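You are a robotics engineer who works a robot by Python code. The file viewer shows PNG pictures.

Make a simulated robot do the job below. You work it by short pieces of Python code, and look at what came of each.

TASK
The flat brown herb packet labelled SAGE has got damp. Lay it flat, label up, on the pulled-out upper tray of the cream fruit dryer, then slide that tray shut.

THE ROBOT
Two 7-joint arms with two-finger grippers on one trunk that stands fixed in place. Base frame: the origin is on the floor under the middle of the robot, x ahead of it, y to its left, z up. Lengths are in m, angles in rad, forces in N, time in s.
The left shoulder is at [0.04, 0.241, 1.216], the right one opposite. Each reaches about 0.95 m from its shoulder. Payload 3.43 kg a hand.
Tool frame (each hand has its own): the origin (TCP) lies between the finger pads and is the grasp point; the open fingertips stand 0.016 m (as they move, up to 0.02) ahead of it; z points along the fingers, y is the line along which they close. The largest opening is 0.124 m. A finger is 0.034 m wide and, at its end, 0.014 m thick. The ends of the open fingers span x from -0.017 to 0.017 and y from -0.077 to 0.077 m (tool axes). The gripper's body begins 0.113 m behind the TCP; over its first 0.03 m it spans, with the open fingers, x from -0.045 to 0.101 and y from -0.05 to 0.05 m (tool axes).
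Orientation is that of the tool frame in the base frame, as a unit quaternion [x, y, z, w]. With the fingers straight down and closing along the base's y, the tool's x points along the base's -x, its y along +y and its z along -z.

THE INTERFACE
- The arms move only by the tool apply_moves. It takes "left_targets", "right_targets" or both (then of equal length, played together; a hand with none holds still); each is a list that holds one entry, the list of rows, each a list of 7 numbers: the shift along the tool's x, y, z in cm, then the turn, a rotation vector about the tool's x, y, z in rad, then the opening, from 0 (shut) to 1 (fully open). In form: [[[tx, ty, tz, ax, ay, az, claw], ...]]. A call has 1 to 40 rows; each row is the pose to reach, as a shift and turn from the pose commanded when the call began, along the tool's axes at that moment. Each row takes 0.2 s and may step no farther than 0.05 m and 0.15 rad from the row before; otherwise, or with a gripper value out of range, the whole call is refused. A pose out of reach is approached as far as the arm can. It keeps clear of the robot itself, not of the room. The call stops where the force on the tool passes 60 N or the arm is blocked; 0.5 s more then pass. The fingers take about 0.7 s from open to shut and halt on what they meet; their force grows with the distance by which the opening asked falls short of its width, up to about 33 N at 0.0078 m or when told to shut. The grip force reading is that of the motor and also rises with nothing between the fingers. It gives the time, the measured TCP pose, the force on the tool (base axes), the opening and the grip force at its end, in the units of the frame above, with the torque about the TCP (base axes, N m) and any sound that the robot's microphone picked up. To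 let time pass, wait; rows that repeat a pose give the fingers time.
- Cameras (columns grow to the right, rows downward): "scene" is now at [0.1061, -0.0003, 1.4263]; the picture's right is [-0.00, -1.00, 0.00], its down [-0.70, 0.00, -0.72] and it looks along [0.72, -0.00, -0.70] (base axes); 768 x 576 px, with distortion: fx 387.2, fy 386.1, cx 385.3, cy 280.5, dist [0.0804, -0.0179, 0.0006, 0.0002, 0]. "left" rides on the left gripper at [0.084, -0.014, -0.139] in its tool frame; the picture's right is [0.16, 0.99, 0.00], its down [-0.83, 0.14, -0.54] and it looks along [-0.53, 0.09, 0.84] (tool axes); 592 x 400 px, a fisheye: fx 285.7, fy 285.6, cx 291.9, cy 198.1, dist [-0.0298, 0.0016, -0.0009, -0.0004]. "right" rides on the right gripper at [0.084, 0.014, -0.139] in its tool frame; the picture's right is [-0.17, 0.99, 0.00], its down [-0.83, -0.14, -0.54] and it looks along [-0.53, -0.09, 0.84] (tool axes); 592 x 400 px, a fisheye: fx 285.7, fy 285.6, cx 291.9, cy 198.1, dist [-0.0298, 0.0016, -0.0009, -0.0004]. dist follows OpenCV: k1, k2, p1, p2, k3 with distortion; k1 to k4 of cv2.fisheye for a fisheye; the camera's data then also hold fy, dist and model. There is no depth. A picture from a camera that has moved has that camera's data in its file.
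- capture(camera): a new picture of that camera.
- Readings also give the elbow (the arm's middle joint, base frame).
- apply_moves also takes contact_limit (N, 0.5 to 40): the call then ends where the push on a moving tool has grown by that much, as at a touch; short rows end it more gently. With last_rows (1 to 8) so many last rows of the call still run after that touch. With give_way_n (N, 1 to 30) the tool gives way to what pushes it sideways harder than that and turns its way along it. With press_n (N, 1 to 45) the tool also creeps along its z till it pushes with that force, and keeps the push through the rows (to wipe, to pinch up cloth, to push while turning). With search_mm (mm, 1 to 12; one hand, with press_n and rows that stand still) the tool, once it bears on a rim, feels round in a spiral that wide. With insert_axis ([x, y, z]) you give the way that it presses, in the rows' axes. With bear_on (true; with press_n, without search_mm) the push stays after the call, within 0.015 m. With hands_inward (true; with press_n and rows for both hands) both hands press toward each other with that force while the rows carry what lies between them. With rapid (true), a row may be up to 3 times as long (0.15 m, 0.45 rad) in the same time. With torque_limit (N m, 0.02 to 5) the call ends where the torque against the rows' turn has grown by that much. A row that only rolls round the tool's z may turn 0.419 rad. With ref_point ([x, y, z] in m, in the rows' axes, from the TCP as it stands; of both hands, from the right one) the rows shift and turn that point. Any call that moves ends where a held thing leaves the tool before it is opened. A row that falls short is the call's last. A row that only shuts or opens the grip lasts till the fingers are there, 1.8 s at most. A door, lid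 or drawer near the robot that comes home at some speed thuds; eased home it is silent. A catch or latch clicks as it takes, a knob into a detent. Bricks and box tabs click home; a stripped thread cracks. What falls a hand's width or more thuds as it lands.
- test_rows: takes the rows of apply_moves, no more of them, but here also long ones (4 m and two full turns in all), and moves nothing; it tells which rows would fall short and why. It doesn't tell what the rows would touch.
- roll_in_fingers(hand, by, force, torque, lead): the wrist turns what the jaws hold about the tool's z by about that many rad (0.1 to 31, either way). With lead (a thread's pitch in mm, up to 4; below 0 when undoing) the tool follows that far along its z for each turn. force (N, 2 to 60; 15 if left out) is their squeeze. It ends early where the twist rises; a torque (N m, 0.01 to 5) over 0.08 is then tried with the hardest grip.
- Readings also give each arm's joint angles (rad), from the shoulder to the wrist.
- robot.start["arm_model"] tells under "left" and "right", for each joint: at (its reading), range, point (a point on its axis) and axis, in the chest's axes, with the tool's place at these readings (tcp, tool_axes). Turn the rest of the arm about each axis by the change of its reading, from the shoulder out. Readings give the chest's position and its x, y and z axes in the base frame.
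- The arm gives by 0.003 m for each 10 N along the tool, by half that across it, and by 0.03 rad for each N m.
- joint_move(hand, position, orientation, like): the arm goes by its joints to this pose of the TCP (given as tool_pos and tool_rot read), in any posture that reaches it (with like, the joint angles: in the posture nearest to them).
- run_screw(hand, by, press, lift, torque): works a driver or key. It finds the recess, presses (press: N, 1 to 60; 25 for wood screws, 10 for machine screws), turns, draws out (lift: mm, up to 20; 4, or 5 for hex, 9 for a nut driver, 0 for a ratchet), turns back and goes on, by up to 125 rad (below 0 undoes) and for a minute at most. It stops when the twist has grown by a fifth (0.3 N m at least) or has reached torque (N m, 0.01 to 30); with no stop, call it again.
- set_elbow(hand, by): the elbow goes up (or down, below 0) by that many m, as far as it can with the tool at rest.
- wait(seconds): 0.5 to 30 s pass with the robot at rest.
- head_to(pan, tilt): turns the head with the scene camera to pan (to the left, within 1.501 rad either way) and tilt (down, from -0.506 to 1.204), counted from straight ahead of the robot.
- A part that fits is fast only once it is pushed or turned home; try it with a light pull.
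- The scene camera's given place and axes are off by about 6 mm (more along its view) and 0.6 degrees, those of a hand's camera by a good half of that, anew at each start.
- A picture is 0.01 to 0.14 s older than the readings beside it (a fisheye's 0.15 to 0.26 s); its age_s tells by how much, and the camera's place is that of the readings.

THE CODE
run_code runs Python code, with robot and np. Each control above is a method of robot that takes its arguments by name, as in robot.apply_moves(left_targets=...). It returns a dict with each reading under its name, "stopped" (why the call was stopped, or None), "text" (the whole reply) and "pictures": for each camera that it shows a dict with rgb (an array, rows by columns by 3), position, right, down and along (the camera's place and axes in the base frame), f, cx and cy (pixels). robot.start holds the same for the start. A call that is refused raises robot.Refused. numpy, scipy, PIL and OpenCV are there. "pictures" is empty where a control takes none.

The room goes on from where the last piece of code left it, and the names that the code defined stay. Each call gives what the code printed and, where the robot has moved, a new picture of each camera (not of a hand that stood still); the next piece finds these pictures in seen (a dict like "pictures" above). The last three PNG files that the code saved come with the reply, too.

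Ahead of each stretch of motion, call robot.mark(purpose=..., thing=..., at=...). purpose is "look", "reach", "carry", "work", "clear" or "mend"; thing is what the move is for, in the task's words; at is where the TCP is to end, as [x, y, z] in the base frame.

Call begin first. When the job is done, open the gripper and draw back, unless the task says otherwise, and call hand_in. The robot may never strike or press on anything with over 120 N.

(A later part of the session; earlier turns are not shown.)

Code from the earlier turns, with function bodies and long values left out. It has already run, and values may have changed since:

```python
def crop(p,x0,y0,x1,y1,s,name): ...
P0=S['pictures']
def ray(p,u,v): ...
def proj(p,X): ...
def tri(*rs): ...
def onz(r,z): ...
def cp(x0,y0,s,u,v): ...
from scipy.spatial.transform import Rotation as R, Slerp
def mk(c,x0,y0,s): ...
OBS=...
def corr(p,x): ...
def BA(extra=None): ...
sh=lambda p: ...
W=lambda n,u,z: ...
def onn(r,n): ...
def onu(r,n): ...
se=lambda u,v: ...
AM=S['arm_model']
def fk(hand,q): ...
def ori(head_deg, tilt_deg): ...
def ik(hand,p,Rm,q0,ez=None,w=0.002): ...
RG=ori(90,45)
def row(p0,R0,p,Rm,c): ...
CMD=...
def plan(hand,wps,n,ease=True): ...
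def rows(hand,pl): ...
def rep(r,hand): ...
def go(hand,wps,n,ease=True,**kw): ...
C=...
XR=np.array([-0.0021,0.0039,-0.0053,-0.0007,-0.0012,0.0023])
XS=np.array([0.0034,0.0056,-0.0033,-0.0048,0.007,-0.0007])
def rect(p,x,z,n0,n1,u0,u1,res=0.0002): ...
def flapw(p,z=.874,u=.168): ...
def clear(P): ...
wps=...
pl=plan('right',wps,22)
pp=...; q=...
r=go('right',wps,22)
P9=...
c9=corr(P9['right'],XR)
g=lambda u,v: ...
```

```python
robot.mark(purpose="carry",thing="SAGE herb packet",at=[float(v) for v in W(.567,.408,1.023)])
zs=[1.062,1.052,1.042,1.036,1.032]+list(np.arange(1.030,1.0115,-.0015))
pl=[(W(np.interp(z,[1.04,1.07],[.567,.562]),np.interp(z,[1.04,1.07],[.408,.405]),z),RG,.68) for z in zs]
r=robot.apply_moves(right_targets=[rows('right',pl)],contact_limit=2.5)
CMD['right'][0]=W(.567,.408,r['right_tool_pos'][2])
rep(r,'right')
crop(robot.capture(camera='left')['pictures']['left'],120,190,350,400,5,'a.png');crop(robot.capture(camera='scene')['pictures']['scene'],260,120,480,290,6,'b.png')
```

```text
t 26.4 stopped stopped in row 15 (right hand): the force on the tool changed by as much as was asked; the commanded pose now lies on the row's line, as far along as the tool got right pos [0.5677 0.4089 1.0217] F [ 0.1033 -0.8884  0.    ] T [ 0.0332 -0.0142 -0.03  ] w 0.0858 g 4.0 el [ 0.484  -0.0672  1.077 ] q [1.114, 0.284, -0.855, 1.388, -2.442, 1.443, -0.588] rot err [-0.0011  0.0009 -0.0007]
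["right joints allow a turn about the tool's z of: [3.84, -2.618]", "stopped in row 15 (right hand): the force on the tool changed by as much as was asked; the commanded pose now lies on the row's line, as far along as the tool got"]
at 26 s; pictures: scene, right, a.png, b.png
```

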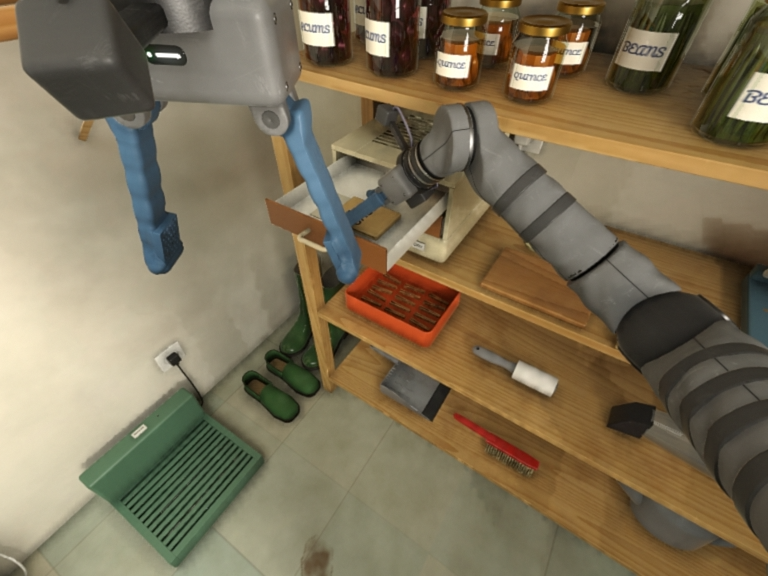

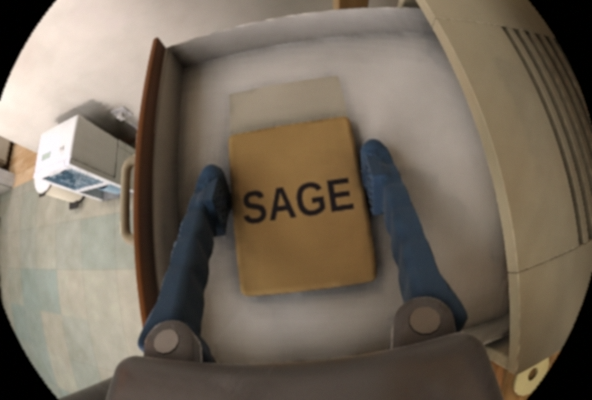

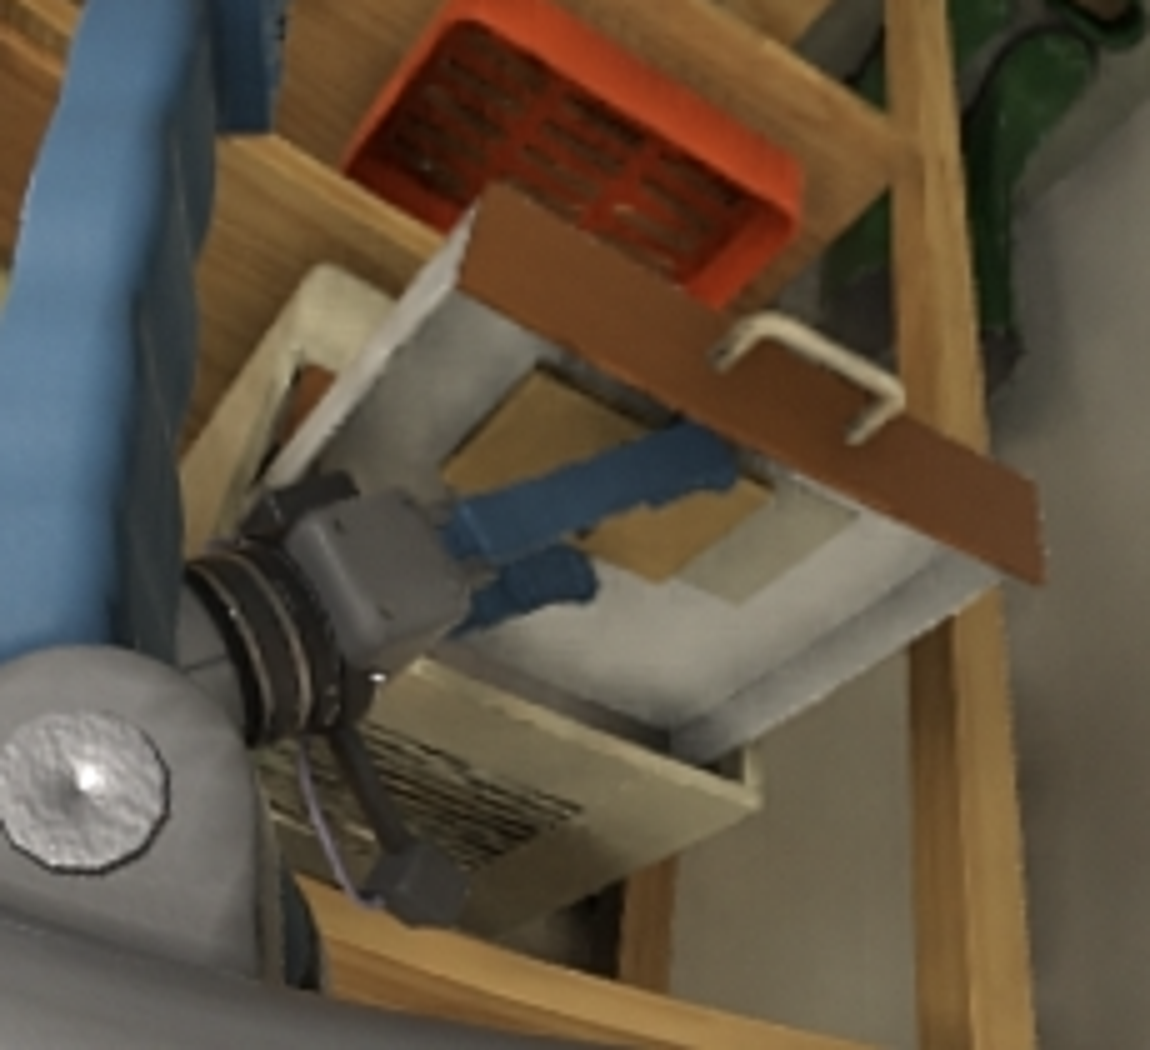

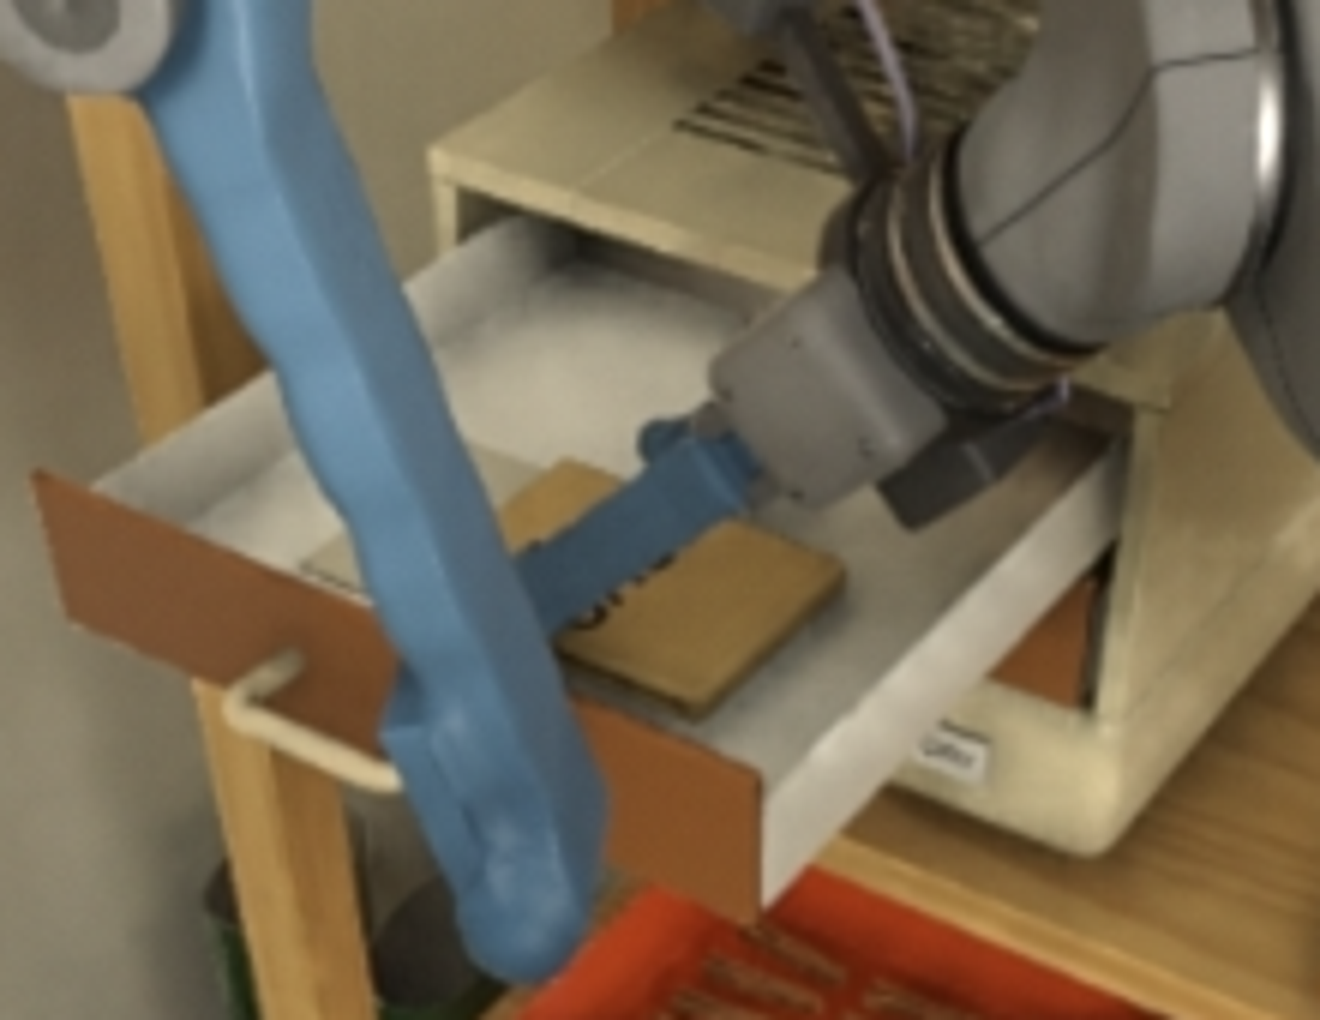

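```python
PR=W(.50,.16,1.09)
robot.mark(purpose="clear",thing="SAGE herb packet",at=[float(v) for v in PR])
p0=CMD['right'][0].copy()
CMD['right'][2]=.93
pl=[(p0,RG,c) for c in (.78,.88,.93,.93)]+plan('right',[(W(.566,.40,1.055),RG,.93),(W(.558,.365,1.09),RG,.95),(W(.535,.27,1.095),RG,1),(PR,RG,1)],12)
r=robot.apply_moves(right_targets=[rows('right',pl)])
if not r['stopped']: CMD['right']=list(pl[-1])
rep(r,'right')
crop(robot.capture(camera='left')['pictures']['left'],120,190,350,400,5,'a.png');crop(robot.capture(camera='scene')['pictures']['scene'],260,120,480,290,6,'b.png')
RL=ori(0,70)@np.diag([-1,-1,1])
pl=plan('left',[(W(.33,.385,1.09),Slerp([0,1],R.from_matrix([CMD['left'][1],RL]))(.72).as_matrix(),0.1),(W(.405,.421,1.027),RL,0)],14)
q=np.array(r['left_joint angles']);pp=CMD['left'][0];Rp=CMD['left'][1]
for p,Rm,c in pl+[(W(n,.421,1.027),RL,0) for n in (.45,.5,.55,.6,.64)]:
    q,e=ik('left',p,Rm,q);P=fk('left',q)[0];print(sh(p).round(3),round(np.linalg.norm(p-pp),3),round(R.from_matrix(Rm@Rp.T).magnitude(),3),q.round(2),round(e,4),sh(P[3]).round(3),sh(P[5]).round(3),round(clear(P),3));pp=p;Rp=Rm
print(robot.test_rows(left_targets=[rows('left',pl+[(W(.64,.421,1.027),RL,0)])])['text'])
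```

```text
t 30.5 stopped None right pos [0.5002 0.1606 1.0907] F [-0.4442 -0.0517 -0.2   ] T [ 0.    0.   -0.02] w 0.124 g 0.0 el [ 0.4881 -0.2919  1.0824] q [0.895, 0.878, -0.569, 2.19, -2.231, 1.648, -0.433] rot err [0.0001 0.0015 0.0024]
["right joints allow a turn about the tool's z of: [3.84, -2.793]"]
[0.229 0.261 1.228] 0.011 0.043 [ 2.08  0.58 -1.32  2.07 -1.76  2.23 -2.41] 0.0 [0.037 0.523 1.38 ] [0.219 0.259 1.473] 0.424
[0.234 0.273 1.217] 0.017 0.068 [ 2.06  0.62 -1.31  2.12 -1.8   2.19 -2.42] 0.0 [0.026 0.532 1.371] [0.208 0.267 1.461] 0.431
[0.241 0.287 1.203] 0.021 0.089 [ 2.03  0.68 -1.31  2.19 -1.86  2.12 -2.42] 0.0 [0.013 0.544 1.358] [0.196 0.278 1.444] 0.439
[0.251 0.304 1.187] 0.025 0.106 [ 1.99  0.74 -1.32  2.26 -1.94  2.04 -2.42] 0.0 [-0.004  0.556  1.342] [0.183 0.29  1.422] 0.447
[0.264 0.321 1.169] 0.028 0.118 [ 1.94  0.81 -1.33  2.33 -2.03  1.94 -2.43] 0.0 [-0.022  0.568  1.321] [0.17  0.304 1.395] 0.454
[0.278 0.339 1.15 ] 0.03 0.127 [ 1.87  0.89 -1.35  2.4  -2.15  1.82 -2.43] 0.0 [-0.043  0.578  1.296] [0.158 0.32  1.362] 0.46
[0.295 0.356 1.13 ] 0.031 0.131 [ 1.78  0.97 -1.37  2.46 -2.28  1.68 -2.42] 0.0 [-0.065  0.586  1.269] [0.149 0.336 1.326] 0.463
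[0.312 0.371 1.11 ] 0.031 0.131 [ 1.67  1.04 -1.4   2.49 -2.43  1.52 -2.41] 0.0 [-0.087  0.591  1.242] [0.144 0.353 1.287] 0.464
[0.33  0.385 1.091] 0.029 0.127 [ 1.56  1.09 -1.43  2.5  -2.59  1.34 -2.39] 0.0 [-0.106  0.592  1.217] [0.141 0.369 1.246] 0.462
[0.348 0.396 1.073] 0.028 0.103 [ 1.45  1.12 -1.45  2.47 -2.73  1.18 -2.35] 0.0 [-0.117  0.591  1.196] [0.145 0.384 1.21 ] 0.454
[0.366 0.406 1.057] 0.026 0.092 [ 1.35  1.12 -1.46  2.42 -2.86  1.03 -2.3 ] 0.0 [-0.121  0.589  1.177] [0.153 0.397 1.176] 0.445
[0.383 0.413 1.044] 0.023 0.078 [ 0.58  0.9  -0.65  2.36 -2.86  1.17 -2.84] 0.0074 [-0.121  0.539  1.026] [0.161 0.408 1.148] 0.437
[0.396 0.418 1.033] 0.018 0.059 [ 0.44  0.78 -0.51  2.3  -2.86  1.13 -3.  ] 0.001 [-0.118  0.507  0.981] [0.169 0.416 1.125] 0.431
[0.405 0.421 1.027] 0.011 0.038 [ 0.42  0.77 -0.52  2.27 -2.85  1.03 -3.  ] 0.0 [-0.12   0.503  0.977] [0.175 0.421 1.111] 0.427
[0.45  0.421 1.027] 0.045 0.0 [ 0.55  0.7  -0.62  2.14 -2.86  1.03 -3.  ] 0.0127 [-0.076  0.505  0.979] [0.22  0.422 1.111] 0.383
[0.5   0.421 1.027] 0.05 0.0 [ 0.67  0.61 -0.71  1.99 -2.86  1.   -3.  ] 0.0189 [-0.03   0.502  0.986] [0.27  0.423 1.111] 0.335
[0.55  0.421 1.027] 0.05 0.0 [ 0.81  0.56 -0.84  1.83 -2.86  0.92 -2.92] 0.0016 [0.013 0.506 1.008] [0.32  0.421 1.111] 0.287
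[0.6   0.421 1.027] 0.05 0.0 [ 0.89  0.45 -0.87  1.65 -2.83  0.88 -2.96] 0.0 [0.057 0.49  1.015] [0.37  0.421 1.111] 0.24
[0.64  0.421 1.027] 0.04 0.0 [ 0.95  0.36 -0.89  1.49 -2.79  0.82 -2.99] 0.0 [0.091 0.475 1.026] [0.41  0.421 1.111] 0.203
left hand would fall short: row 15 (row 15: joint 5, 7 at its end (1 is at the shoulder); short by 0.189 m and 0.0 rad; another posture of the arm reaches the last pose)
at 31 s; pictures: scene, right, a.png, b.png
```

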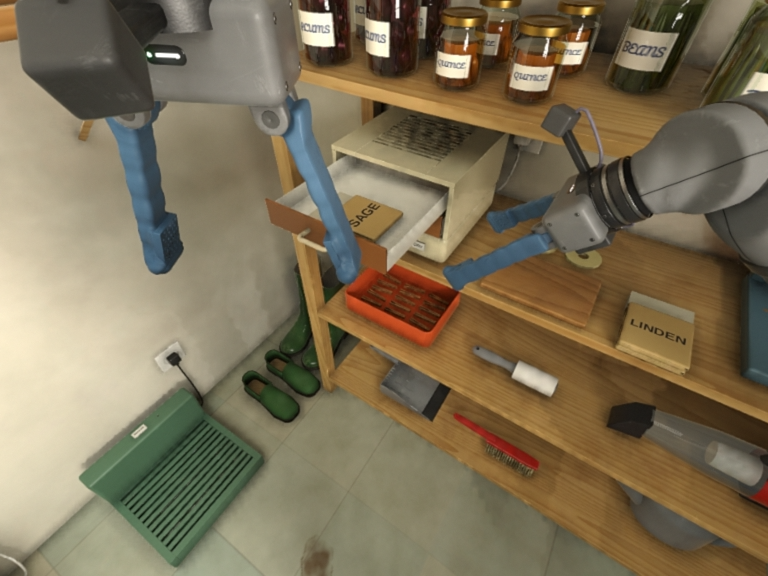

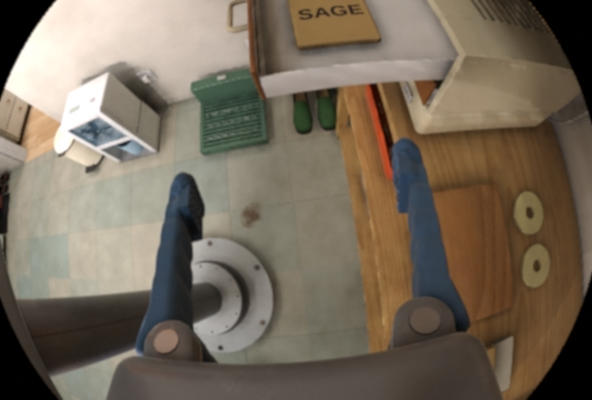

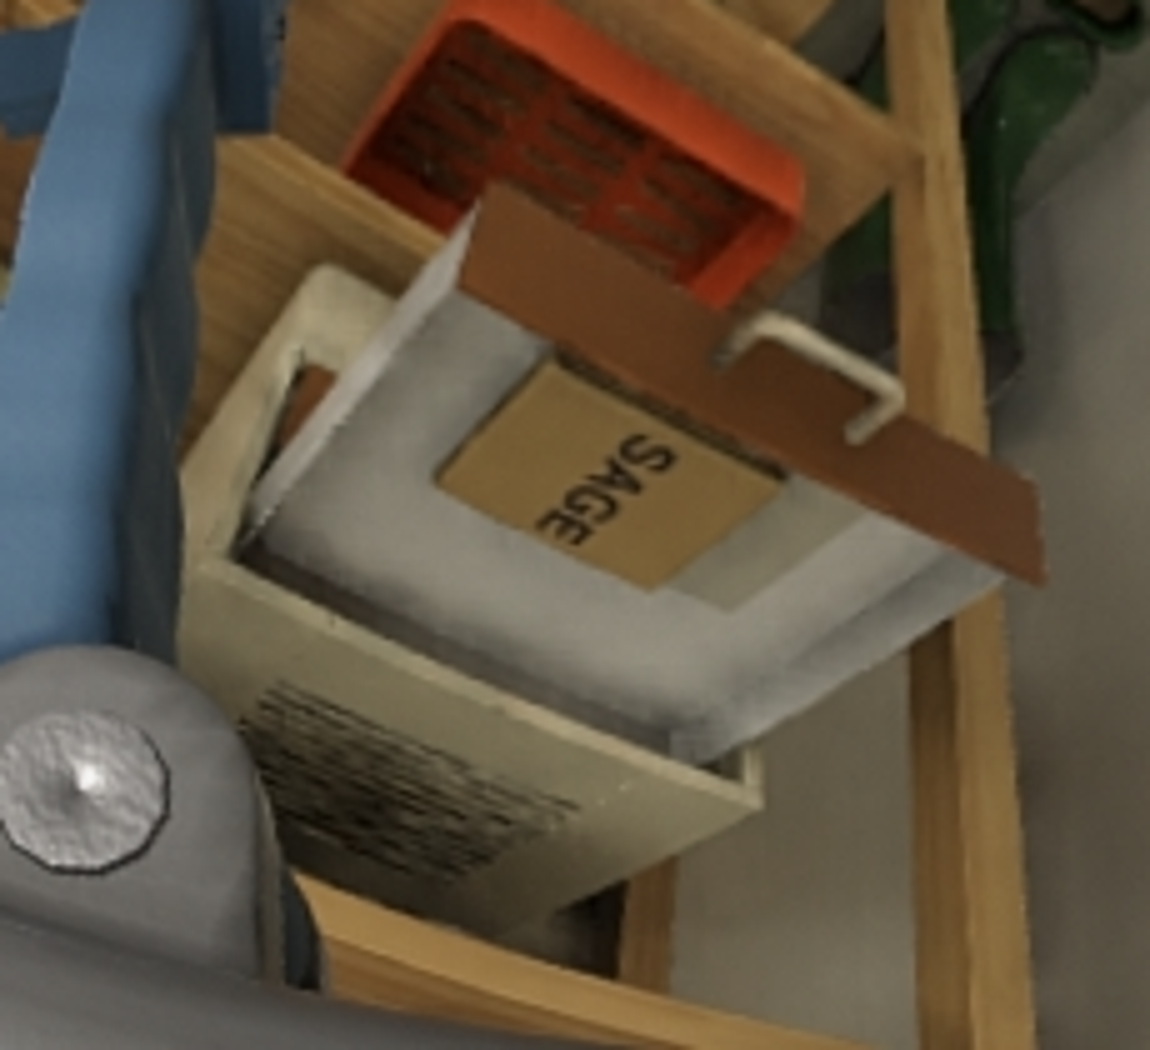

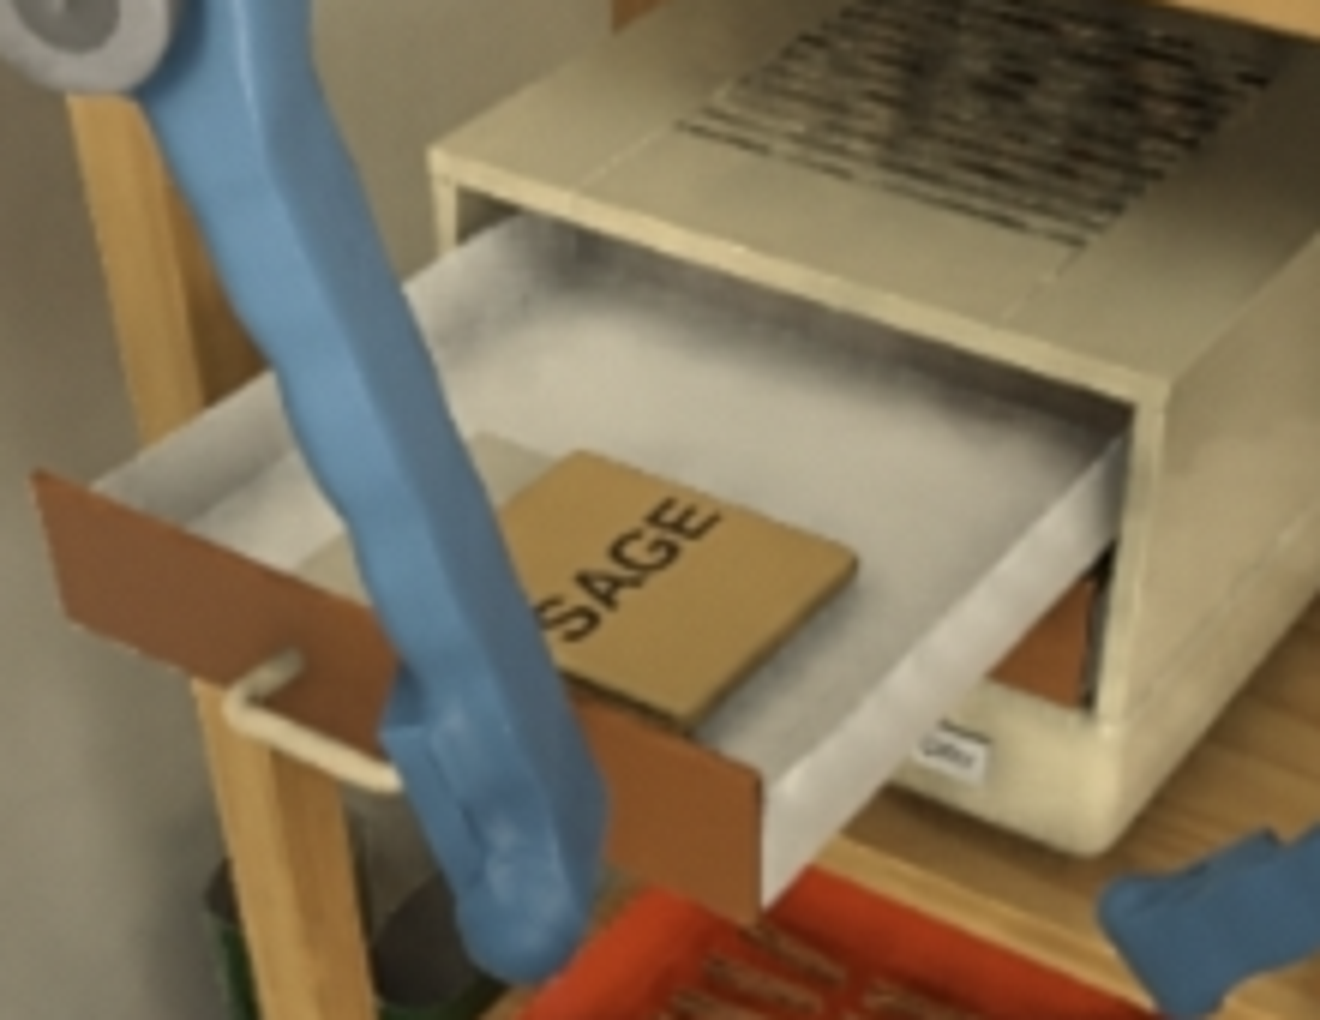

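```python
lo,hi=np.array(AM['left']['range']).T
for hd in (0,15,29):
  for tl in (25,35,50,62):
    RL=ori(hd,tl)@np.diag([-1,-1,1])
    pl=plan('left',[(W(.34,.385,1.09),Slerp([0,1],R.from_matrix([CMD['left'][1],RL]))(.7).as_matrix(),0.1),(W(.405,.421,1.02),RL,0)],12)
    q=np.array(r['left_joint angles']);m=9;cl=9
    full=pl+[(W(n,.421,1.02),RL,0) for n in (.45,.5,.55,.6,.635)]
    for p,Rm,c in full:
        q,e=ik('left',p,Rm,q);P=fk('left',q)[0];m=min(m,(q-lo).min(),(hi-q).min());cl=min(cl,clear(P))
    print(hd,tl,'margin',round(m,2),'clear',round(cl,3),q.round(2),sh(P[3]).round(2),robot.test_rows(left_targets=[rows('left',full)])['text'][:60])
P10=dict(seen)
crop(P10['right'],210,0,480,150,5,'a.png')
```

```text
0 25 margin 0.0 clear 0.116 [ 1.86  0.16 -2.09  1.11 -1.57  0.97 -3.  ] [0.18 0.44 1.31] left hand would fall short: row 15, 16, 17 (row 15: joint 7 
0 35 margin 0.0 clear 0.122 [ 1.83  0.22 -2.07  1.15 -1.57  0.82 -3.  ] [0.17 0.46 1.3 ] left hand would fall short: row 17 (row 17: joint 7 at its e
0 50 margin 0.14 clear 0.16 [ 1.44  0.41 -1.47  1.36 -2.33  0.92 -2.86] [0.13 0.51 1.17] every row is in reach
0 62 margin 0.0 clear 0.191 [ 1.34  0.48 -1.44  1.47 -2.6   0.72 -2.59] [0.1  0.52 1.14] every row is in reach
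15 25 margin 0.0 clear 0.088 [ 1.7   0.1  -1.77  0.89 -1.94  1.32 -3.  ] [0.2  0.43 1.26] every row is in reach
15 35 margin 0.19 clear 0.115 [ 1.56  0.23 -1.53  1.15 -2.33  1.3  -2.81] [0.18 0.47 1.21] every row is in reach
15 50 margin 0.0 clear 0.155 [ 1.49  0.35 -1.55  1.4  -2.63  1.12 -2.47] [0.14 0.5  1.19] every row is in reach
15 62 margin 0.0 clear 0.185 [ 1.82  0.28 -2.17  1.52 -2.86  0.78 -1.57] [0.15 0.48 1.29] left hand would fall short: row 10, 11, 12, 13, 14, 15, 16, 
29 25 margin 0.19 clear 0.08 [ 1.62  0.05 -1.58  0.86 -2.27  1.52 -2.81] [0.21 0.42 1.23] every row is in reach
29 35 margin 0.24 clear 0.105 [ 1.59  0.16 -1.58  1.12 -2.46  1.42 -2.56] [0.19 0.45 1.22] every row is in reach
29 50 margin 0.0 clear 0.142 [ 1.78  0.19 -2.01  1.37 -2.5   1.08 -1.95] [0.18 0.46 1.28] every row is in reach
29 62 margin 0.0 clear 0.172 [ 2.03 -0.04 -2.54  1.48 -2.68  0.86 -1.15] [0.2  0.38 1.35] left hand would fall short: row 10, 11, 12, 13, 14 (row 10:
at 31 s; pictures: scene, a.png
```

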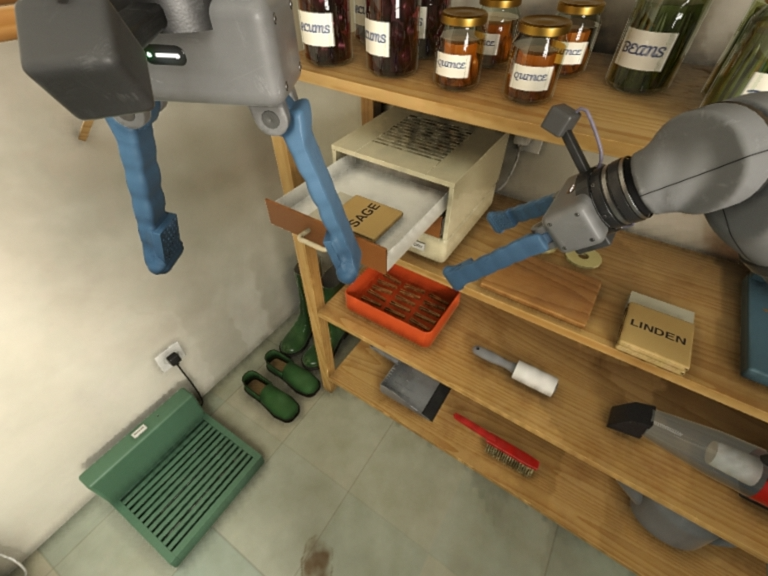

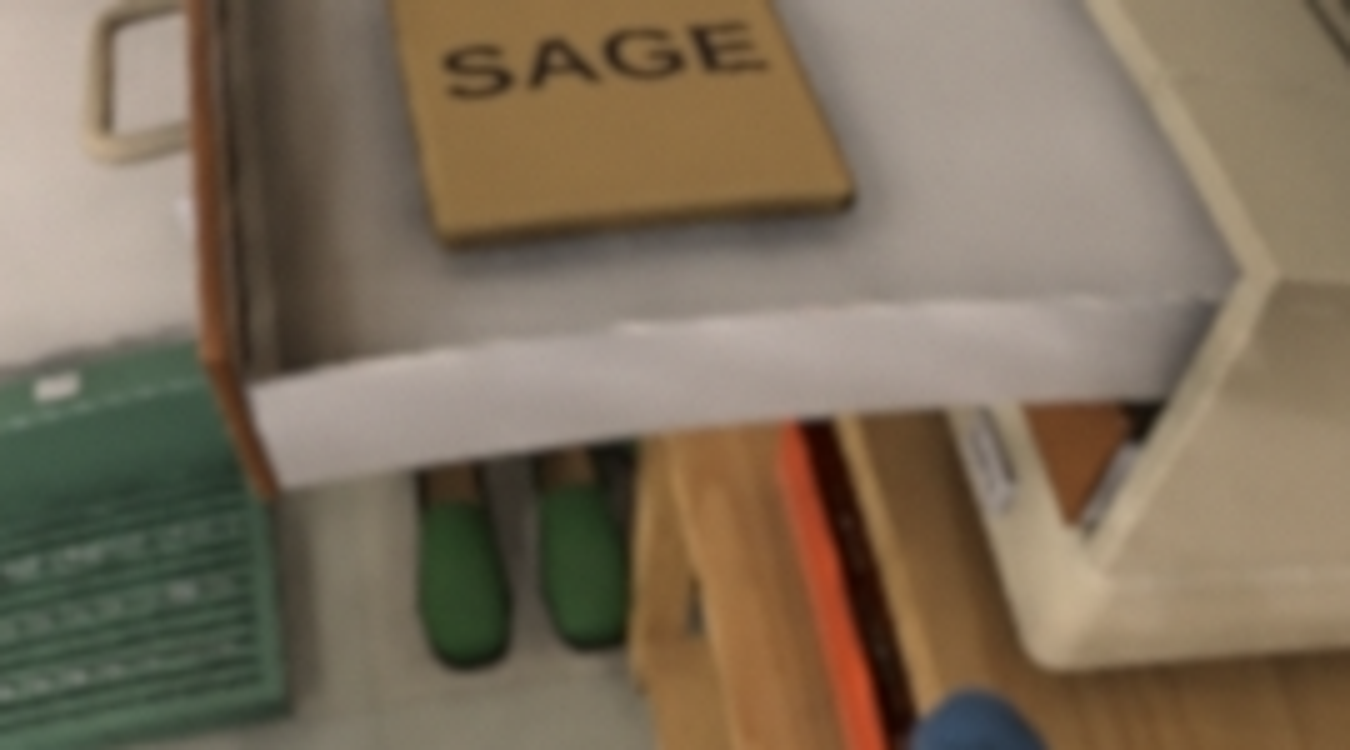

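```python
RL=ori(15,35)@np.diag([-1,-1,1])
PH=W(.398,.419,1.023)
robot.mark(purpose="reach",thing="upper tray of the fruit dryer",at=[float(v) for v in PH])
r=go('left',[(W(.335,.39,1.07),Slerp([0,1],R.from_matrix([CMD['left'][1],RL]))(.78).as_matrix(),0.0),(PH,RL,0.0)],13)
crop(robot.capture(camera='right')['pictures']['right'],170,0,350,120,6,'a.png');crop(robot.capture(camera='scene')['pictures']['scene'],220,120,480,290,5,'b.png')
```

```text
t 31.8 stopped stopped in row 5 (left hand): the arm was blocked (forearm on something outside); the commanded pose is now the measured one left pos [0.2378 0.2795 1.2046] F [ 0.3027 -0.2799 -0.8   ] T [-0.0193  0.0113 -0.01  ] w 0.0667 g 0.1 el [0.0296 0.536  1.3649] q [2.047, 0.628, -1.349, 2.115, -1.808, 2.187, -2.438] rot err [-0.2026  0.5019  0.1994]
["left joints allow a turn about the tool's z of: [0.524, -5.76]", 'the left forearm leant on something, up to 17 N', 'stops so far: 1', 'stopped in row 5 (left hand): the arm was blocked (forearm on something outside); the commanded pose is now the measured one']
at 32 s; pictures: scene, left, a.png, b.png
```

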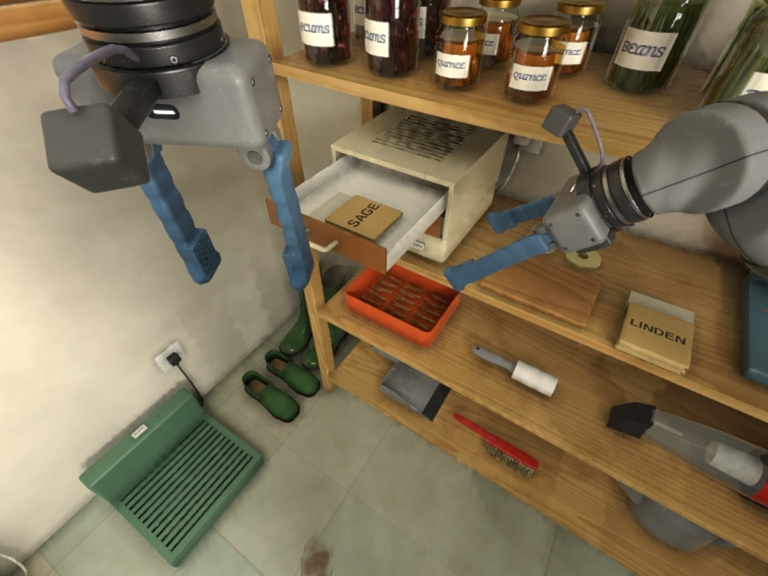

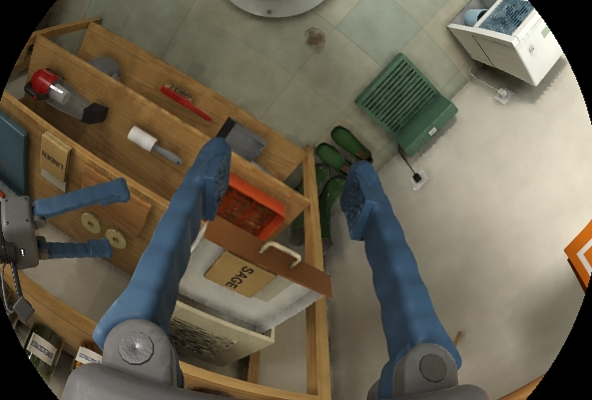

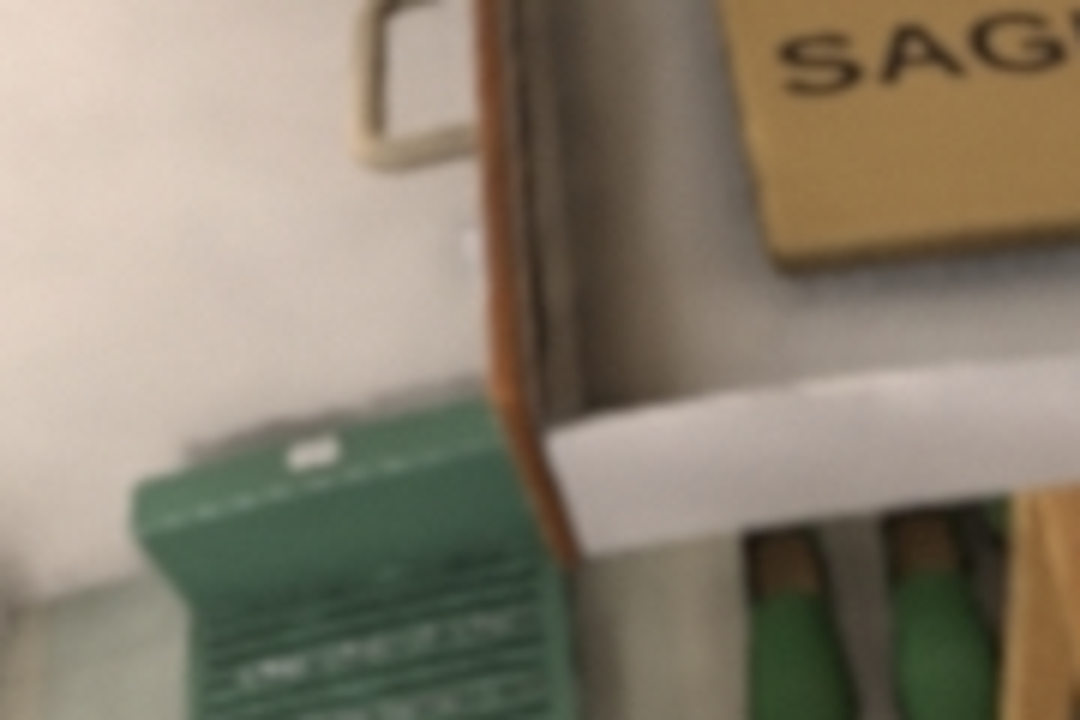

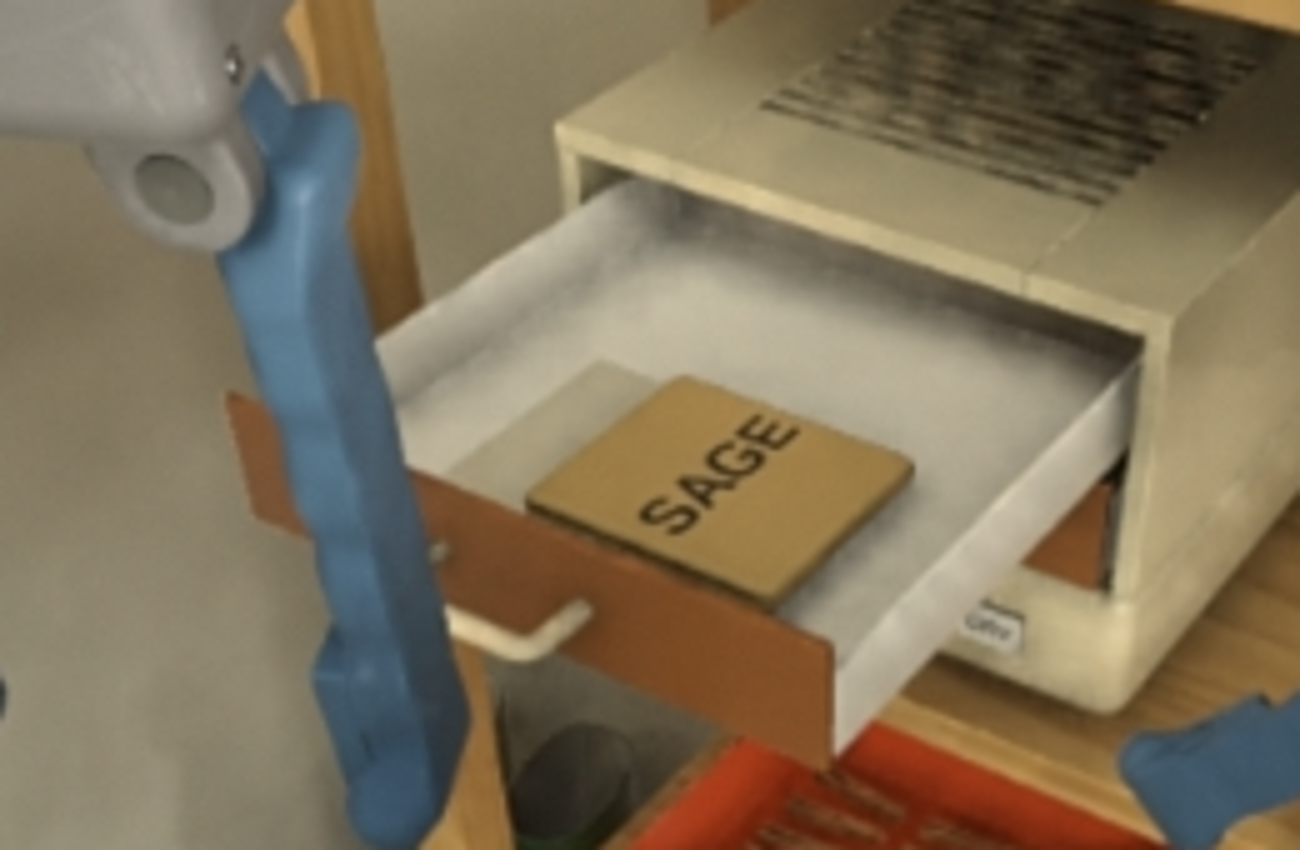

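```python
CMD['left']=[np.array(r['left_tool_pos']),R.from_quat(r['left_tool_rot']).as_matrix(),r['left_width']/.124]
P11=dict(seen)
robot.mark(purpose="look",thing="what the left forearm touched",at=[float(v) for v in r['left_tool_pos']])
h=robot.head_to(pan=1.0,tilt=0.25);rep(h,'left')
```

```text
t 33.5 stopped None left pos [0.2377 0.2796 1.2045] F [ 0.499 -0.032 -0.1  ] T [0.0084 0.0055 0.01  ] w 0.0667 g 0.1 el [0.0296 0.536  1.3649] q [2.047, 0.63, -1.349, 2.117, -1.808, 2.187, -2.438] rot err [ 0. -0. -0.]
['the left forearm leant on something, up to 9 N', 'stops so far: 1']
at 33 s; pictures: scene
```

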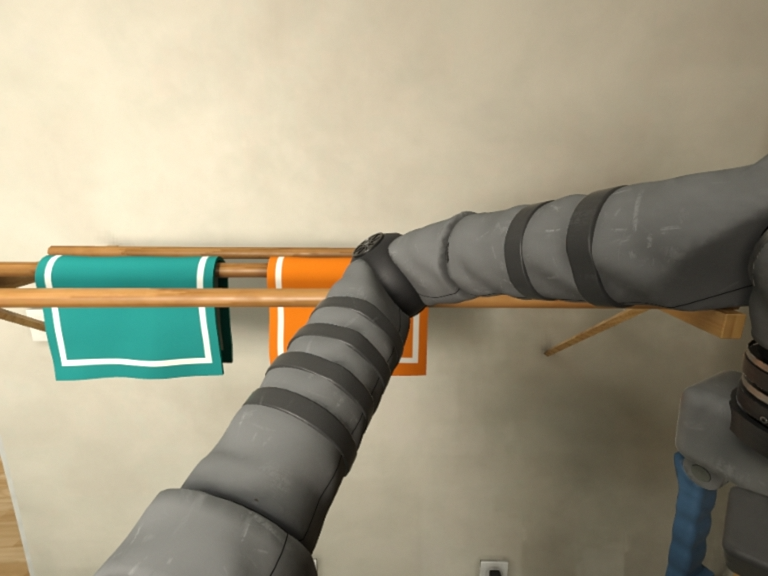

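```python
P12=dict(seen);c12=corr(P12['scene'],XS);XL=np.array([0.0038,0.0001,0.0062,-0.0056,0.0085,-0.0046])
print(sh(c12['position']),sh(c12['along']))
for uv in [(5,297),(150,297),(300,297),(300,288),(300,307),(470,300),(720,318),(745,340),(548,352),(640,310)]:
    o,d=ray(c12,*uv);print(uv,[sh(onu((o,d),u)).round(3) for u in (.55,.6,.65)])
crop(P0['left'],440,180,592,400,5,'a.png')
crop(P12['scene'],230,200,768,400,3,'b.png')
crop(P0['right'],480,200,592,400,5,'c.png')
for uv in [(490,392),(525,372),(555,353)]:
    print('L',uv,[sh(onu(ray(C['l0'],*uv),u)).round(3) for u in (.55,.6,.65)])
for uv in [(5,25),(70,18)]:
    print('S',uv,[sh(onu(ray(C['s0'],*uv),u)).round(3) for u in (.55,.6,.65)])
qL=np.array(h['left_joint angles']);print(np.array([sh(p) for p in fk('left',qL)[0]]),sh(fk('left',qL)[3][3]))
```

```text
[0.0195 0.1044 1.4713] [-0.0011  0.9683 -0.2499]
(5, 297) [array([-0.414,  0.55 ,  1.336]), array([-0.463,  0.6  ,  1.321]), array([-0.512,  0.65 ,  1.305])]
(150, 297) [array([-0.257,  0.55 ,  1.336]), array([-0.288,  0.6  ,  1.32 ]), array([-0.319,  0.65 ,  1.305])]
(300, 297) [array([-0.083,  0.55 ,  1.336]), array([-0.095,  0.6  ,  1.32 ]), array([-0.106,  0.65 ,  1.305])]
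(300, 288) [array([-0.083,  0.55 ,  1.347]), array([-0.094,  0.6  ,  1.333]), array([-0.105,  0.65 ,  1.319])]
(300, 307) [array([-0.084,  0.55 ,  1.323]), array([-0.095,  0.6  ,  1.306]), array([-0.107,  0.65 ,  1.29 ])]
(470, 300) [array([0.121, 0.55 , 1.332]), array([0.132, 0.6  , 1.317]), array([0.143, 0.65 , 1.301])]
(720, 318) [array([0.408, 0.55 , 1.312]), array([0.451, 0.6  , 1.295]), array([0.495, 0.65 , 1.277])]
(745, 340) [array([0.44 , 0.55 , 1.286]), array([0.487, 0.6  , 1.265]), array([0.535, 0.65 , 1.244])]
(548, 352) [array([0.219, 0.55 , 1.266]), array([0.241, 0.6  , 1.243]), array([0.263, 0.65 , 1.22 ])]
(640, 310) [array([0.318, 0.55 , 1.321]), array([0.352, 0.6  , 1.304]), array([0.385, 0.65 , 1.288])]
L (490, 392) [array([0.245, 0.55 , 1.319]), array([0.257, 0.6  , 1.312]), array([0.27 , 0.65 , 1.305])]
L (525, 372) [array([0.2 , 0.55, 1.32]), array([0.206, 0.6  , 1.313]), array([0.211, 0.65 , 1.307])]
L (555, 353) [array([0.161, 0.55 , 1.323]), array([0.161, 0.6  , 1.317]), array([0.161, 0.65 , 1.31 ])]
S (5, 25) [array([0.254, 0.55 , 1.33 ]), array([0.271, 0.6  , 1.321]), array([0.288, 0.65 , 1.311])]
S (70, 18) [array([0.307, 0.55 , 1.328]), array([0.329, 0.6  , 1.318]), array([0.351, 0.65 , 1.308])]
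[[-0.06    0.1632  1.2153]
 [-0.0999  0.2242  1.2153]
 [-0.0693  0.3216  1.256 ]
 [ 0.0263  0.5353  1.3654]
 [ 0.1013  0.4632  1.4039]
 [ 0.2183  0.2749  1.4491]
 [ 0.2221  0.2762  1.3943]] [ 0.568   0.1591 -0.8075]
at 33 s; pictures: a.png, b.png, c.png
```

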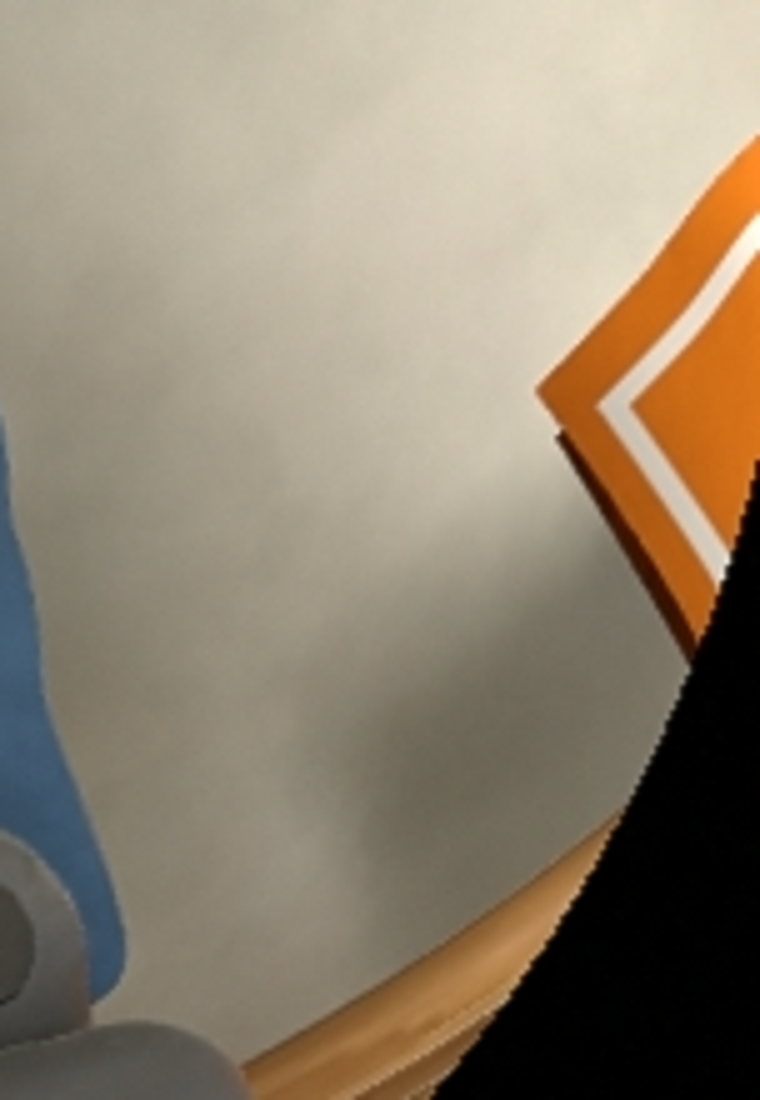

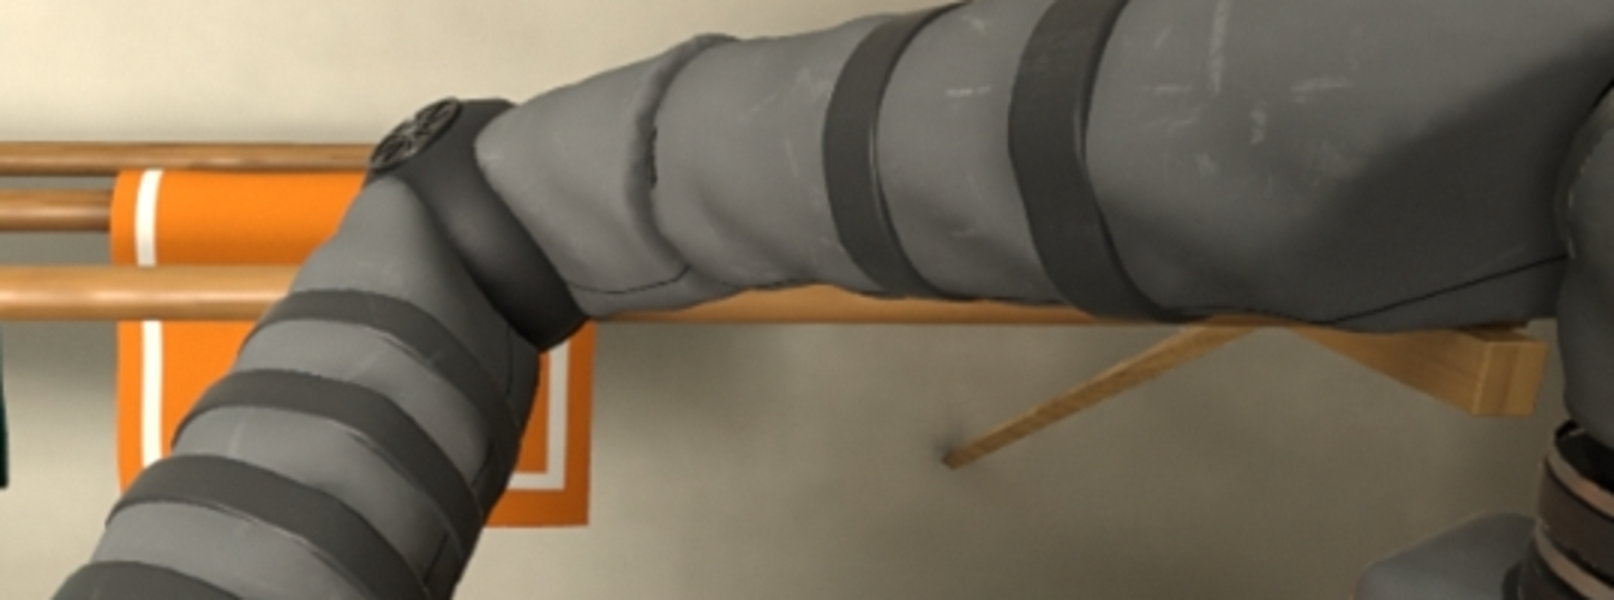

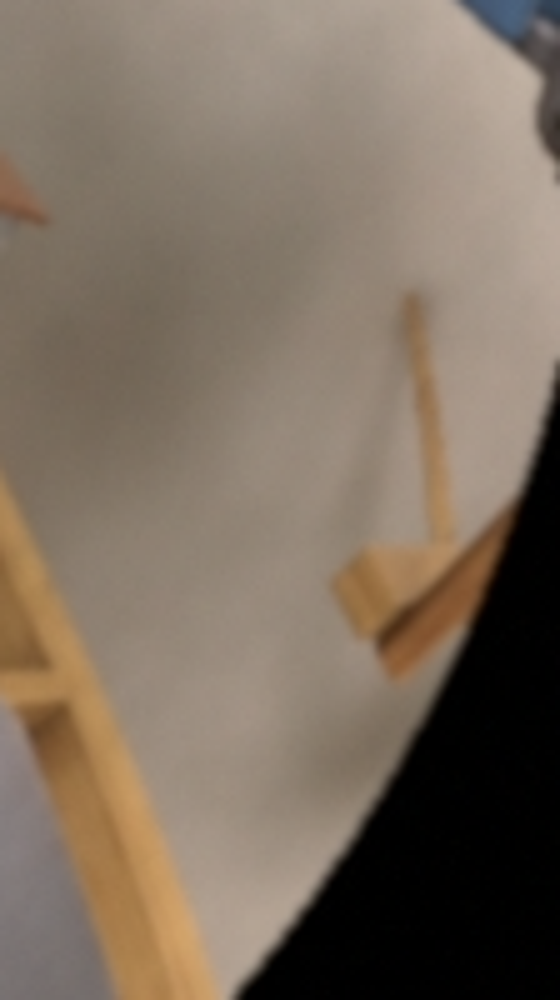

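```python
o1=ray(c12,*cp(230,200,3,1478,412));o2=ray(C['r0'],*cp(480,200,5,368,548));print('bracket',sh(tri(o1,o2)[0]),tri(o1,o2)[1])
def rail(P):
    d=9
    for a,b in ((P[2],P[3]),(P[3],P[4]),(P[4],P[5]),(P[5],P[6])):
        for s in np.linspace(0,1,8):
            x=sh(a+(b-a)*s);d=min(d,np.hypot(x[1]-.583,x[2]-1.325))
    return d
print('now',rail(fk('left',qL)[0]))
for hd,tl in ((29,35),(40,40),(45,45)):
  RL=ori(hd,tl)@np.diag([-1,-1,1])
  for ez in (1.40,1.44):
    q1,e=ik('left',PH,RL,qL,ez)
    print(hd,tl,ez,q1.round(2),round(e,4),sh(fk('left',q1)[0][3]).round(3),'rail',[round(rail(fk('left',qL+(q1-qL)*s)[0]),3) for s in (0,.05,.1,.2,.4,.7,1)])
    print('    tcp',[sh(fk('left',qL+(q1-qL)*s)[1]).round(3) for s in (.3,.6,.8,.9)])
    q=q1;m=9;cl=9;ra_=9
    for n in (.45,.5,.55,.6,.635):
        q,e=ik('left',W(n,.419,1.023),RL,q);P=fk('left',q)[0];m=min(m,(q-lo).min(),(hi-q).min());cl=min(cl,clear(P));ra_=min(ra_,rail(P))
    print('    push margin',round(m,2),'shelf',round(cl,3),'rail',round(ra_,3),q.round(2),sh(P[3]).round(3),sh(P[5]).round(3))
```

```text
bracket [0.4362 0.5741 1.2806] [0.001611327665595722, 0.001611327665595822]
now 0.06251024490866924
29 35 1.4 [ 2.23  0.52 -2.33  2.12 -2.26  1.04 -1.76] 0.0 [0.04 0.51 1.4 ] rail [np.float64(0.063), np.float64(0.065), np.float64(0.067), np.float64(0.071), np.float64(0.08), np.float64(0.092), np.float64(0.104)]
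    tcp [array([0.315, 0.317, 1.145]), array([0.37 , 0.361, 1.091]), array([0.391, 0.391, 1.057]), array([0.396, 0.405, 1.04 ])]
    push margin 0.27 shelf 0.105 rail 0.11 [ 1.89  0.06 -2.16  1.12 -1.84  1.01 -2.33] [0.197 0.416 1.315] [0.512 0.351 1.224]
29 35 1.44 [ 2.35  0.4  -2.49  2.12 -2.19  0.85 -1.6 ] 0.0 [0.051 0.473 1.44 ] rail [np.float64(0.063), np.float64(0.067), np.float64(0.072), np.float64(0.081), np.float64(0.1), np.float64(0.129), np.float64(0.147)]
    tcp [array([0.321, 0.308, 1.141]), array([0.378, 0.35 , 1.085]), array([0.397, 0.383, 1.052]), array([0.4  , 0.401, 1.037])]
    push margin 0.11 shelf 0.105 rail 0.153 [ 1.96  0.02 -2.29  1.12 -1.68  0.91 -2.31] [0.2   0.4   1.334] [0.512 0.351 1.224]
40 40 1.4 [ 2.2   0.44 -2.31  2.15 -2.42  1.25 -1.52] 0.0 [0.067 0.495 1.4  ] rail [np.float64(0.063), np.float64(0.065), np.float64(0.068), np.float64(0.073), np.float64(0.084), np.float64(0.1), np.float64(0.116)]
    tcp [array([0.312, 0.317, 1.143]), array([0.365, 0.362, 1.088]), array([0.388, 0.391, 1.055]), array([0.394, 0.405, 1.039])]
    push margin 0.29 shelf 0.104 rail 0.121 [ 1.89  0.02 -2.17  1.15 -2.06  1.13 -2.04] [0.207 0.401 1.313] [0.514 0.318 1.211]
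40 40 1.44 [ 2.33  0.32 -2.46  2.15 -2.34  1.06 -1.35] 0.0 [0.077 0.455 1.44 ] rail [np.float64(0.063), np.float64(0.068), np.float64(0.073), np.float64(0.083), np.float64(0.105), np.float64(0.138), np.float64(0.166)]
    tcp [array([0.317, 0.309, 1.139]), array([0.373, 0.35 , 1.083]), array([0.393, 0.383, 1.051]), array([0.398, 0.4  , 1.037])]
    push margin 0.14 shelf 0.104 rail 0.17 [ 1.96 -0.04 -2.32  1.15 -1.88  1.01 -1.99] [0.21  0.382 1.334] [0.514 0.318 1.211]
45 45 1.4 [ 2.19  0.38 -2.32  2.17 -2.55  1.38 -1.38] 0.0 [0.086 0.482 1.4  ] rail [np.float64(0.063), np.float64(0.066), np.float64(0.069), np.float64(0.075), np.float64(0.087), np.float64(0.106), np.float64(0.126)]
    tcp [array([0.31 , 0.318, 1.139]), array([0.363, 0.363, 1.084]), array([0.386, 0.392, 1.052]), array([0.393, 0.406, 1.038])]
    push margin 0.28 shelf 0.107 rail 0.13 [ 1.88 -0.01 -2.18  1.17 -2.21  1.2  -1.87] [0.213 0.392 1.31 ] [0.512 0.297 1.196]
45 45 1.44 [ 2.31  0.25 -2.47  2.17 -2.45  1.19 -1.2 ] 0.0 [0.097 0.439 1.44 ] rail [np.float64(0.063), np.float64(0.068), np.float64(0.074), np.float64(0.085), np.float64(0.109), np.float64(0.146), np.float64(0.181)]
    tcp [array([0.316, 0.309, 1.136]), array([0.37, 0.35, 1.08]), array([0.391, 0.383, 1.049]), array([0.397, 0.4  , 1.035])]
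    push margin 0.13 shelf 0.107 rail 0.183 [ 1.96 -0.08 -2.34  1.17 -2.03  1.07 -1.8 ] [0.216 0.37  1.333] [0.512 0.297 1.196]
at 33 s; pictures: none, as the robot has not moved
```

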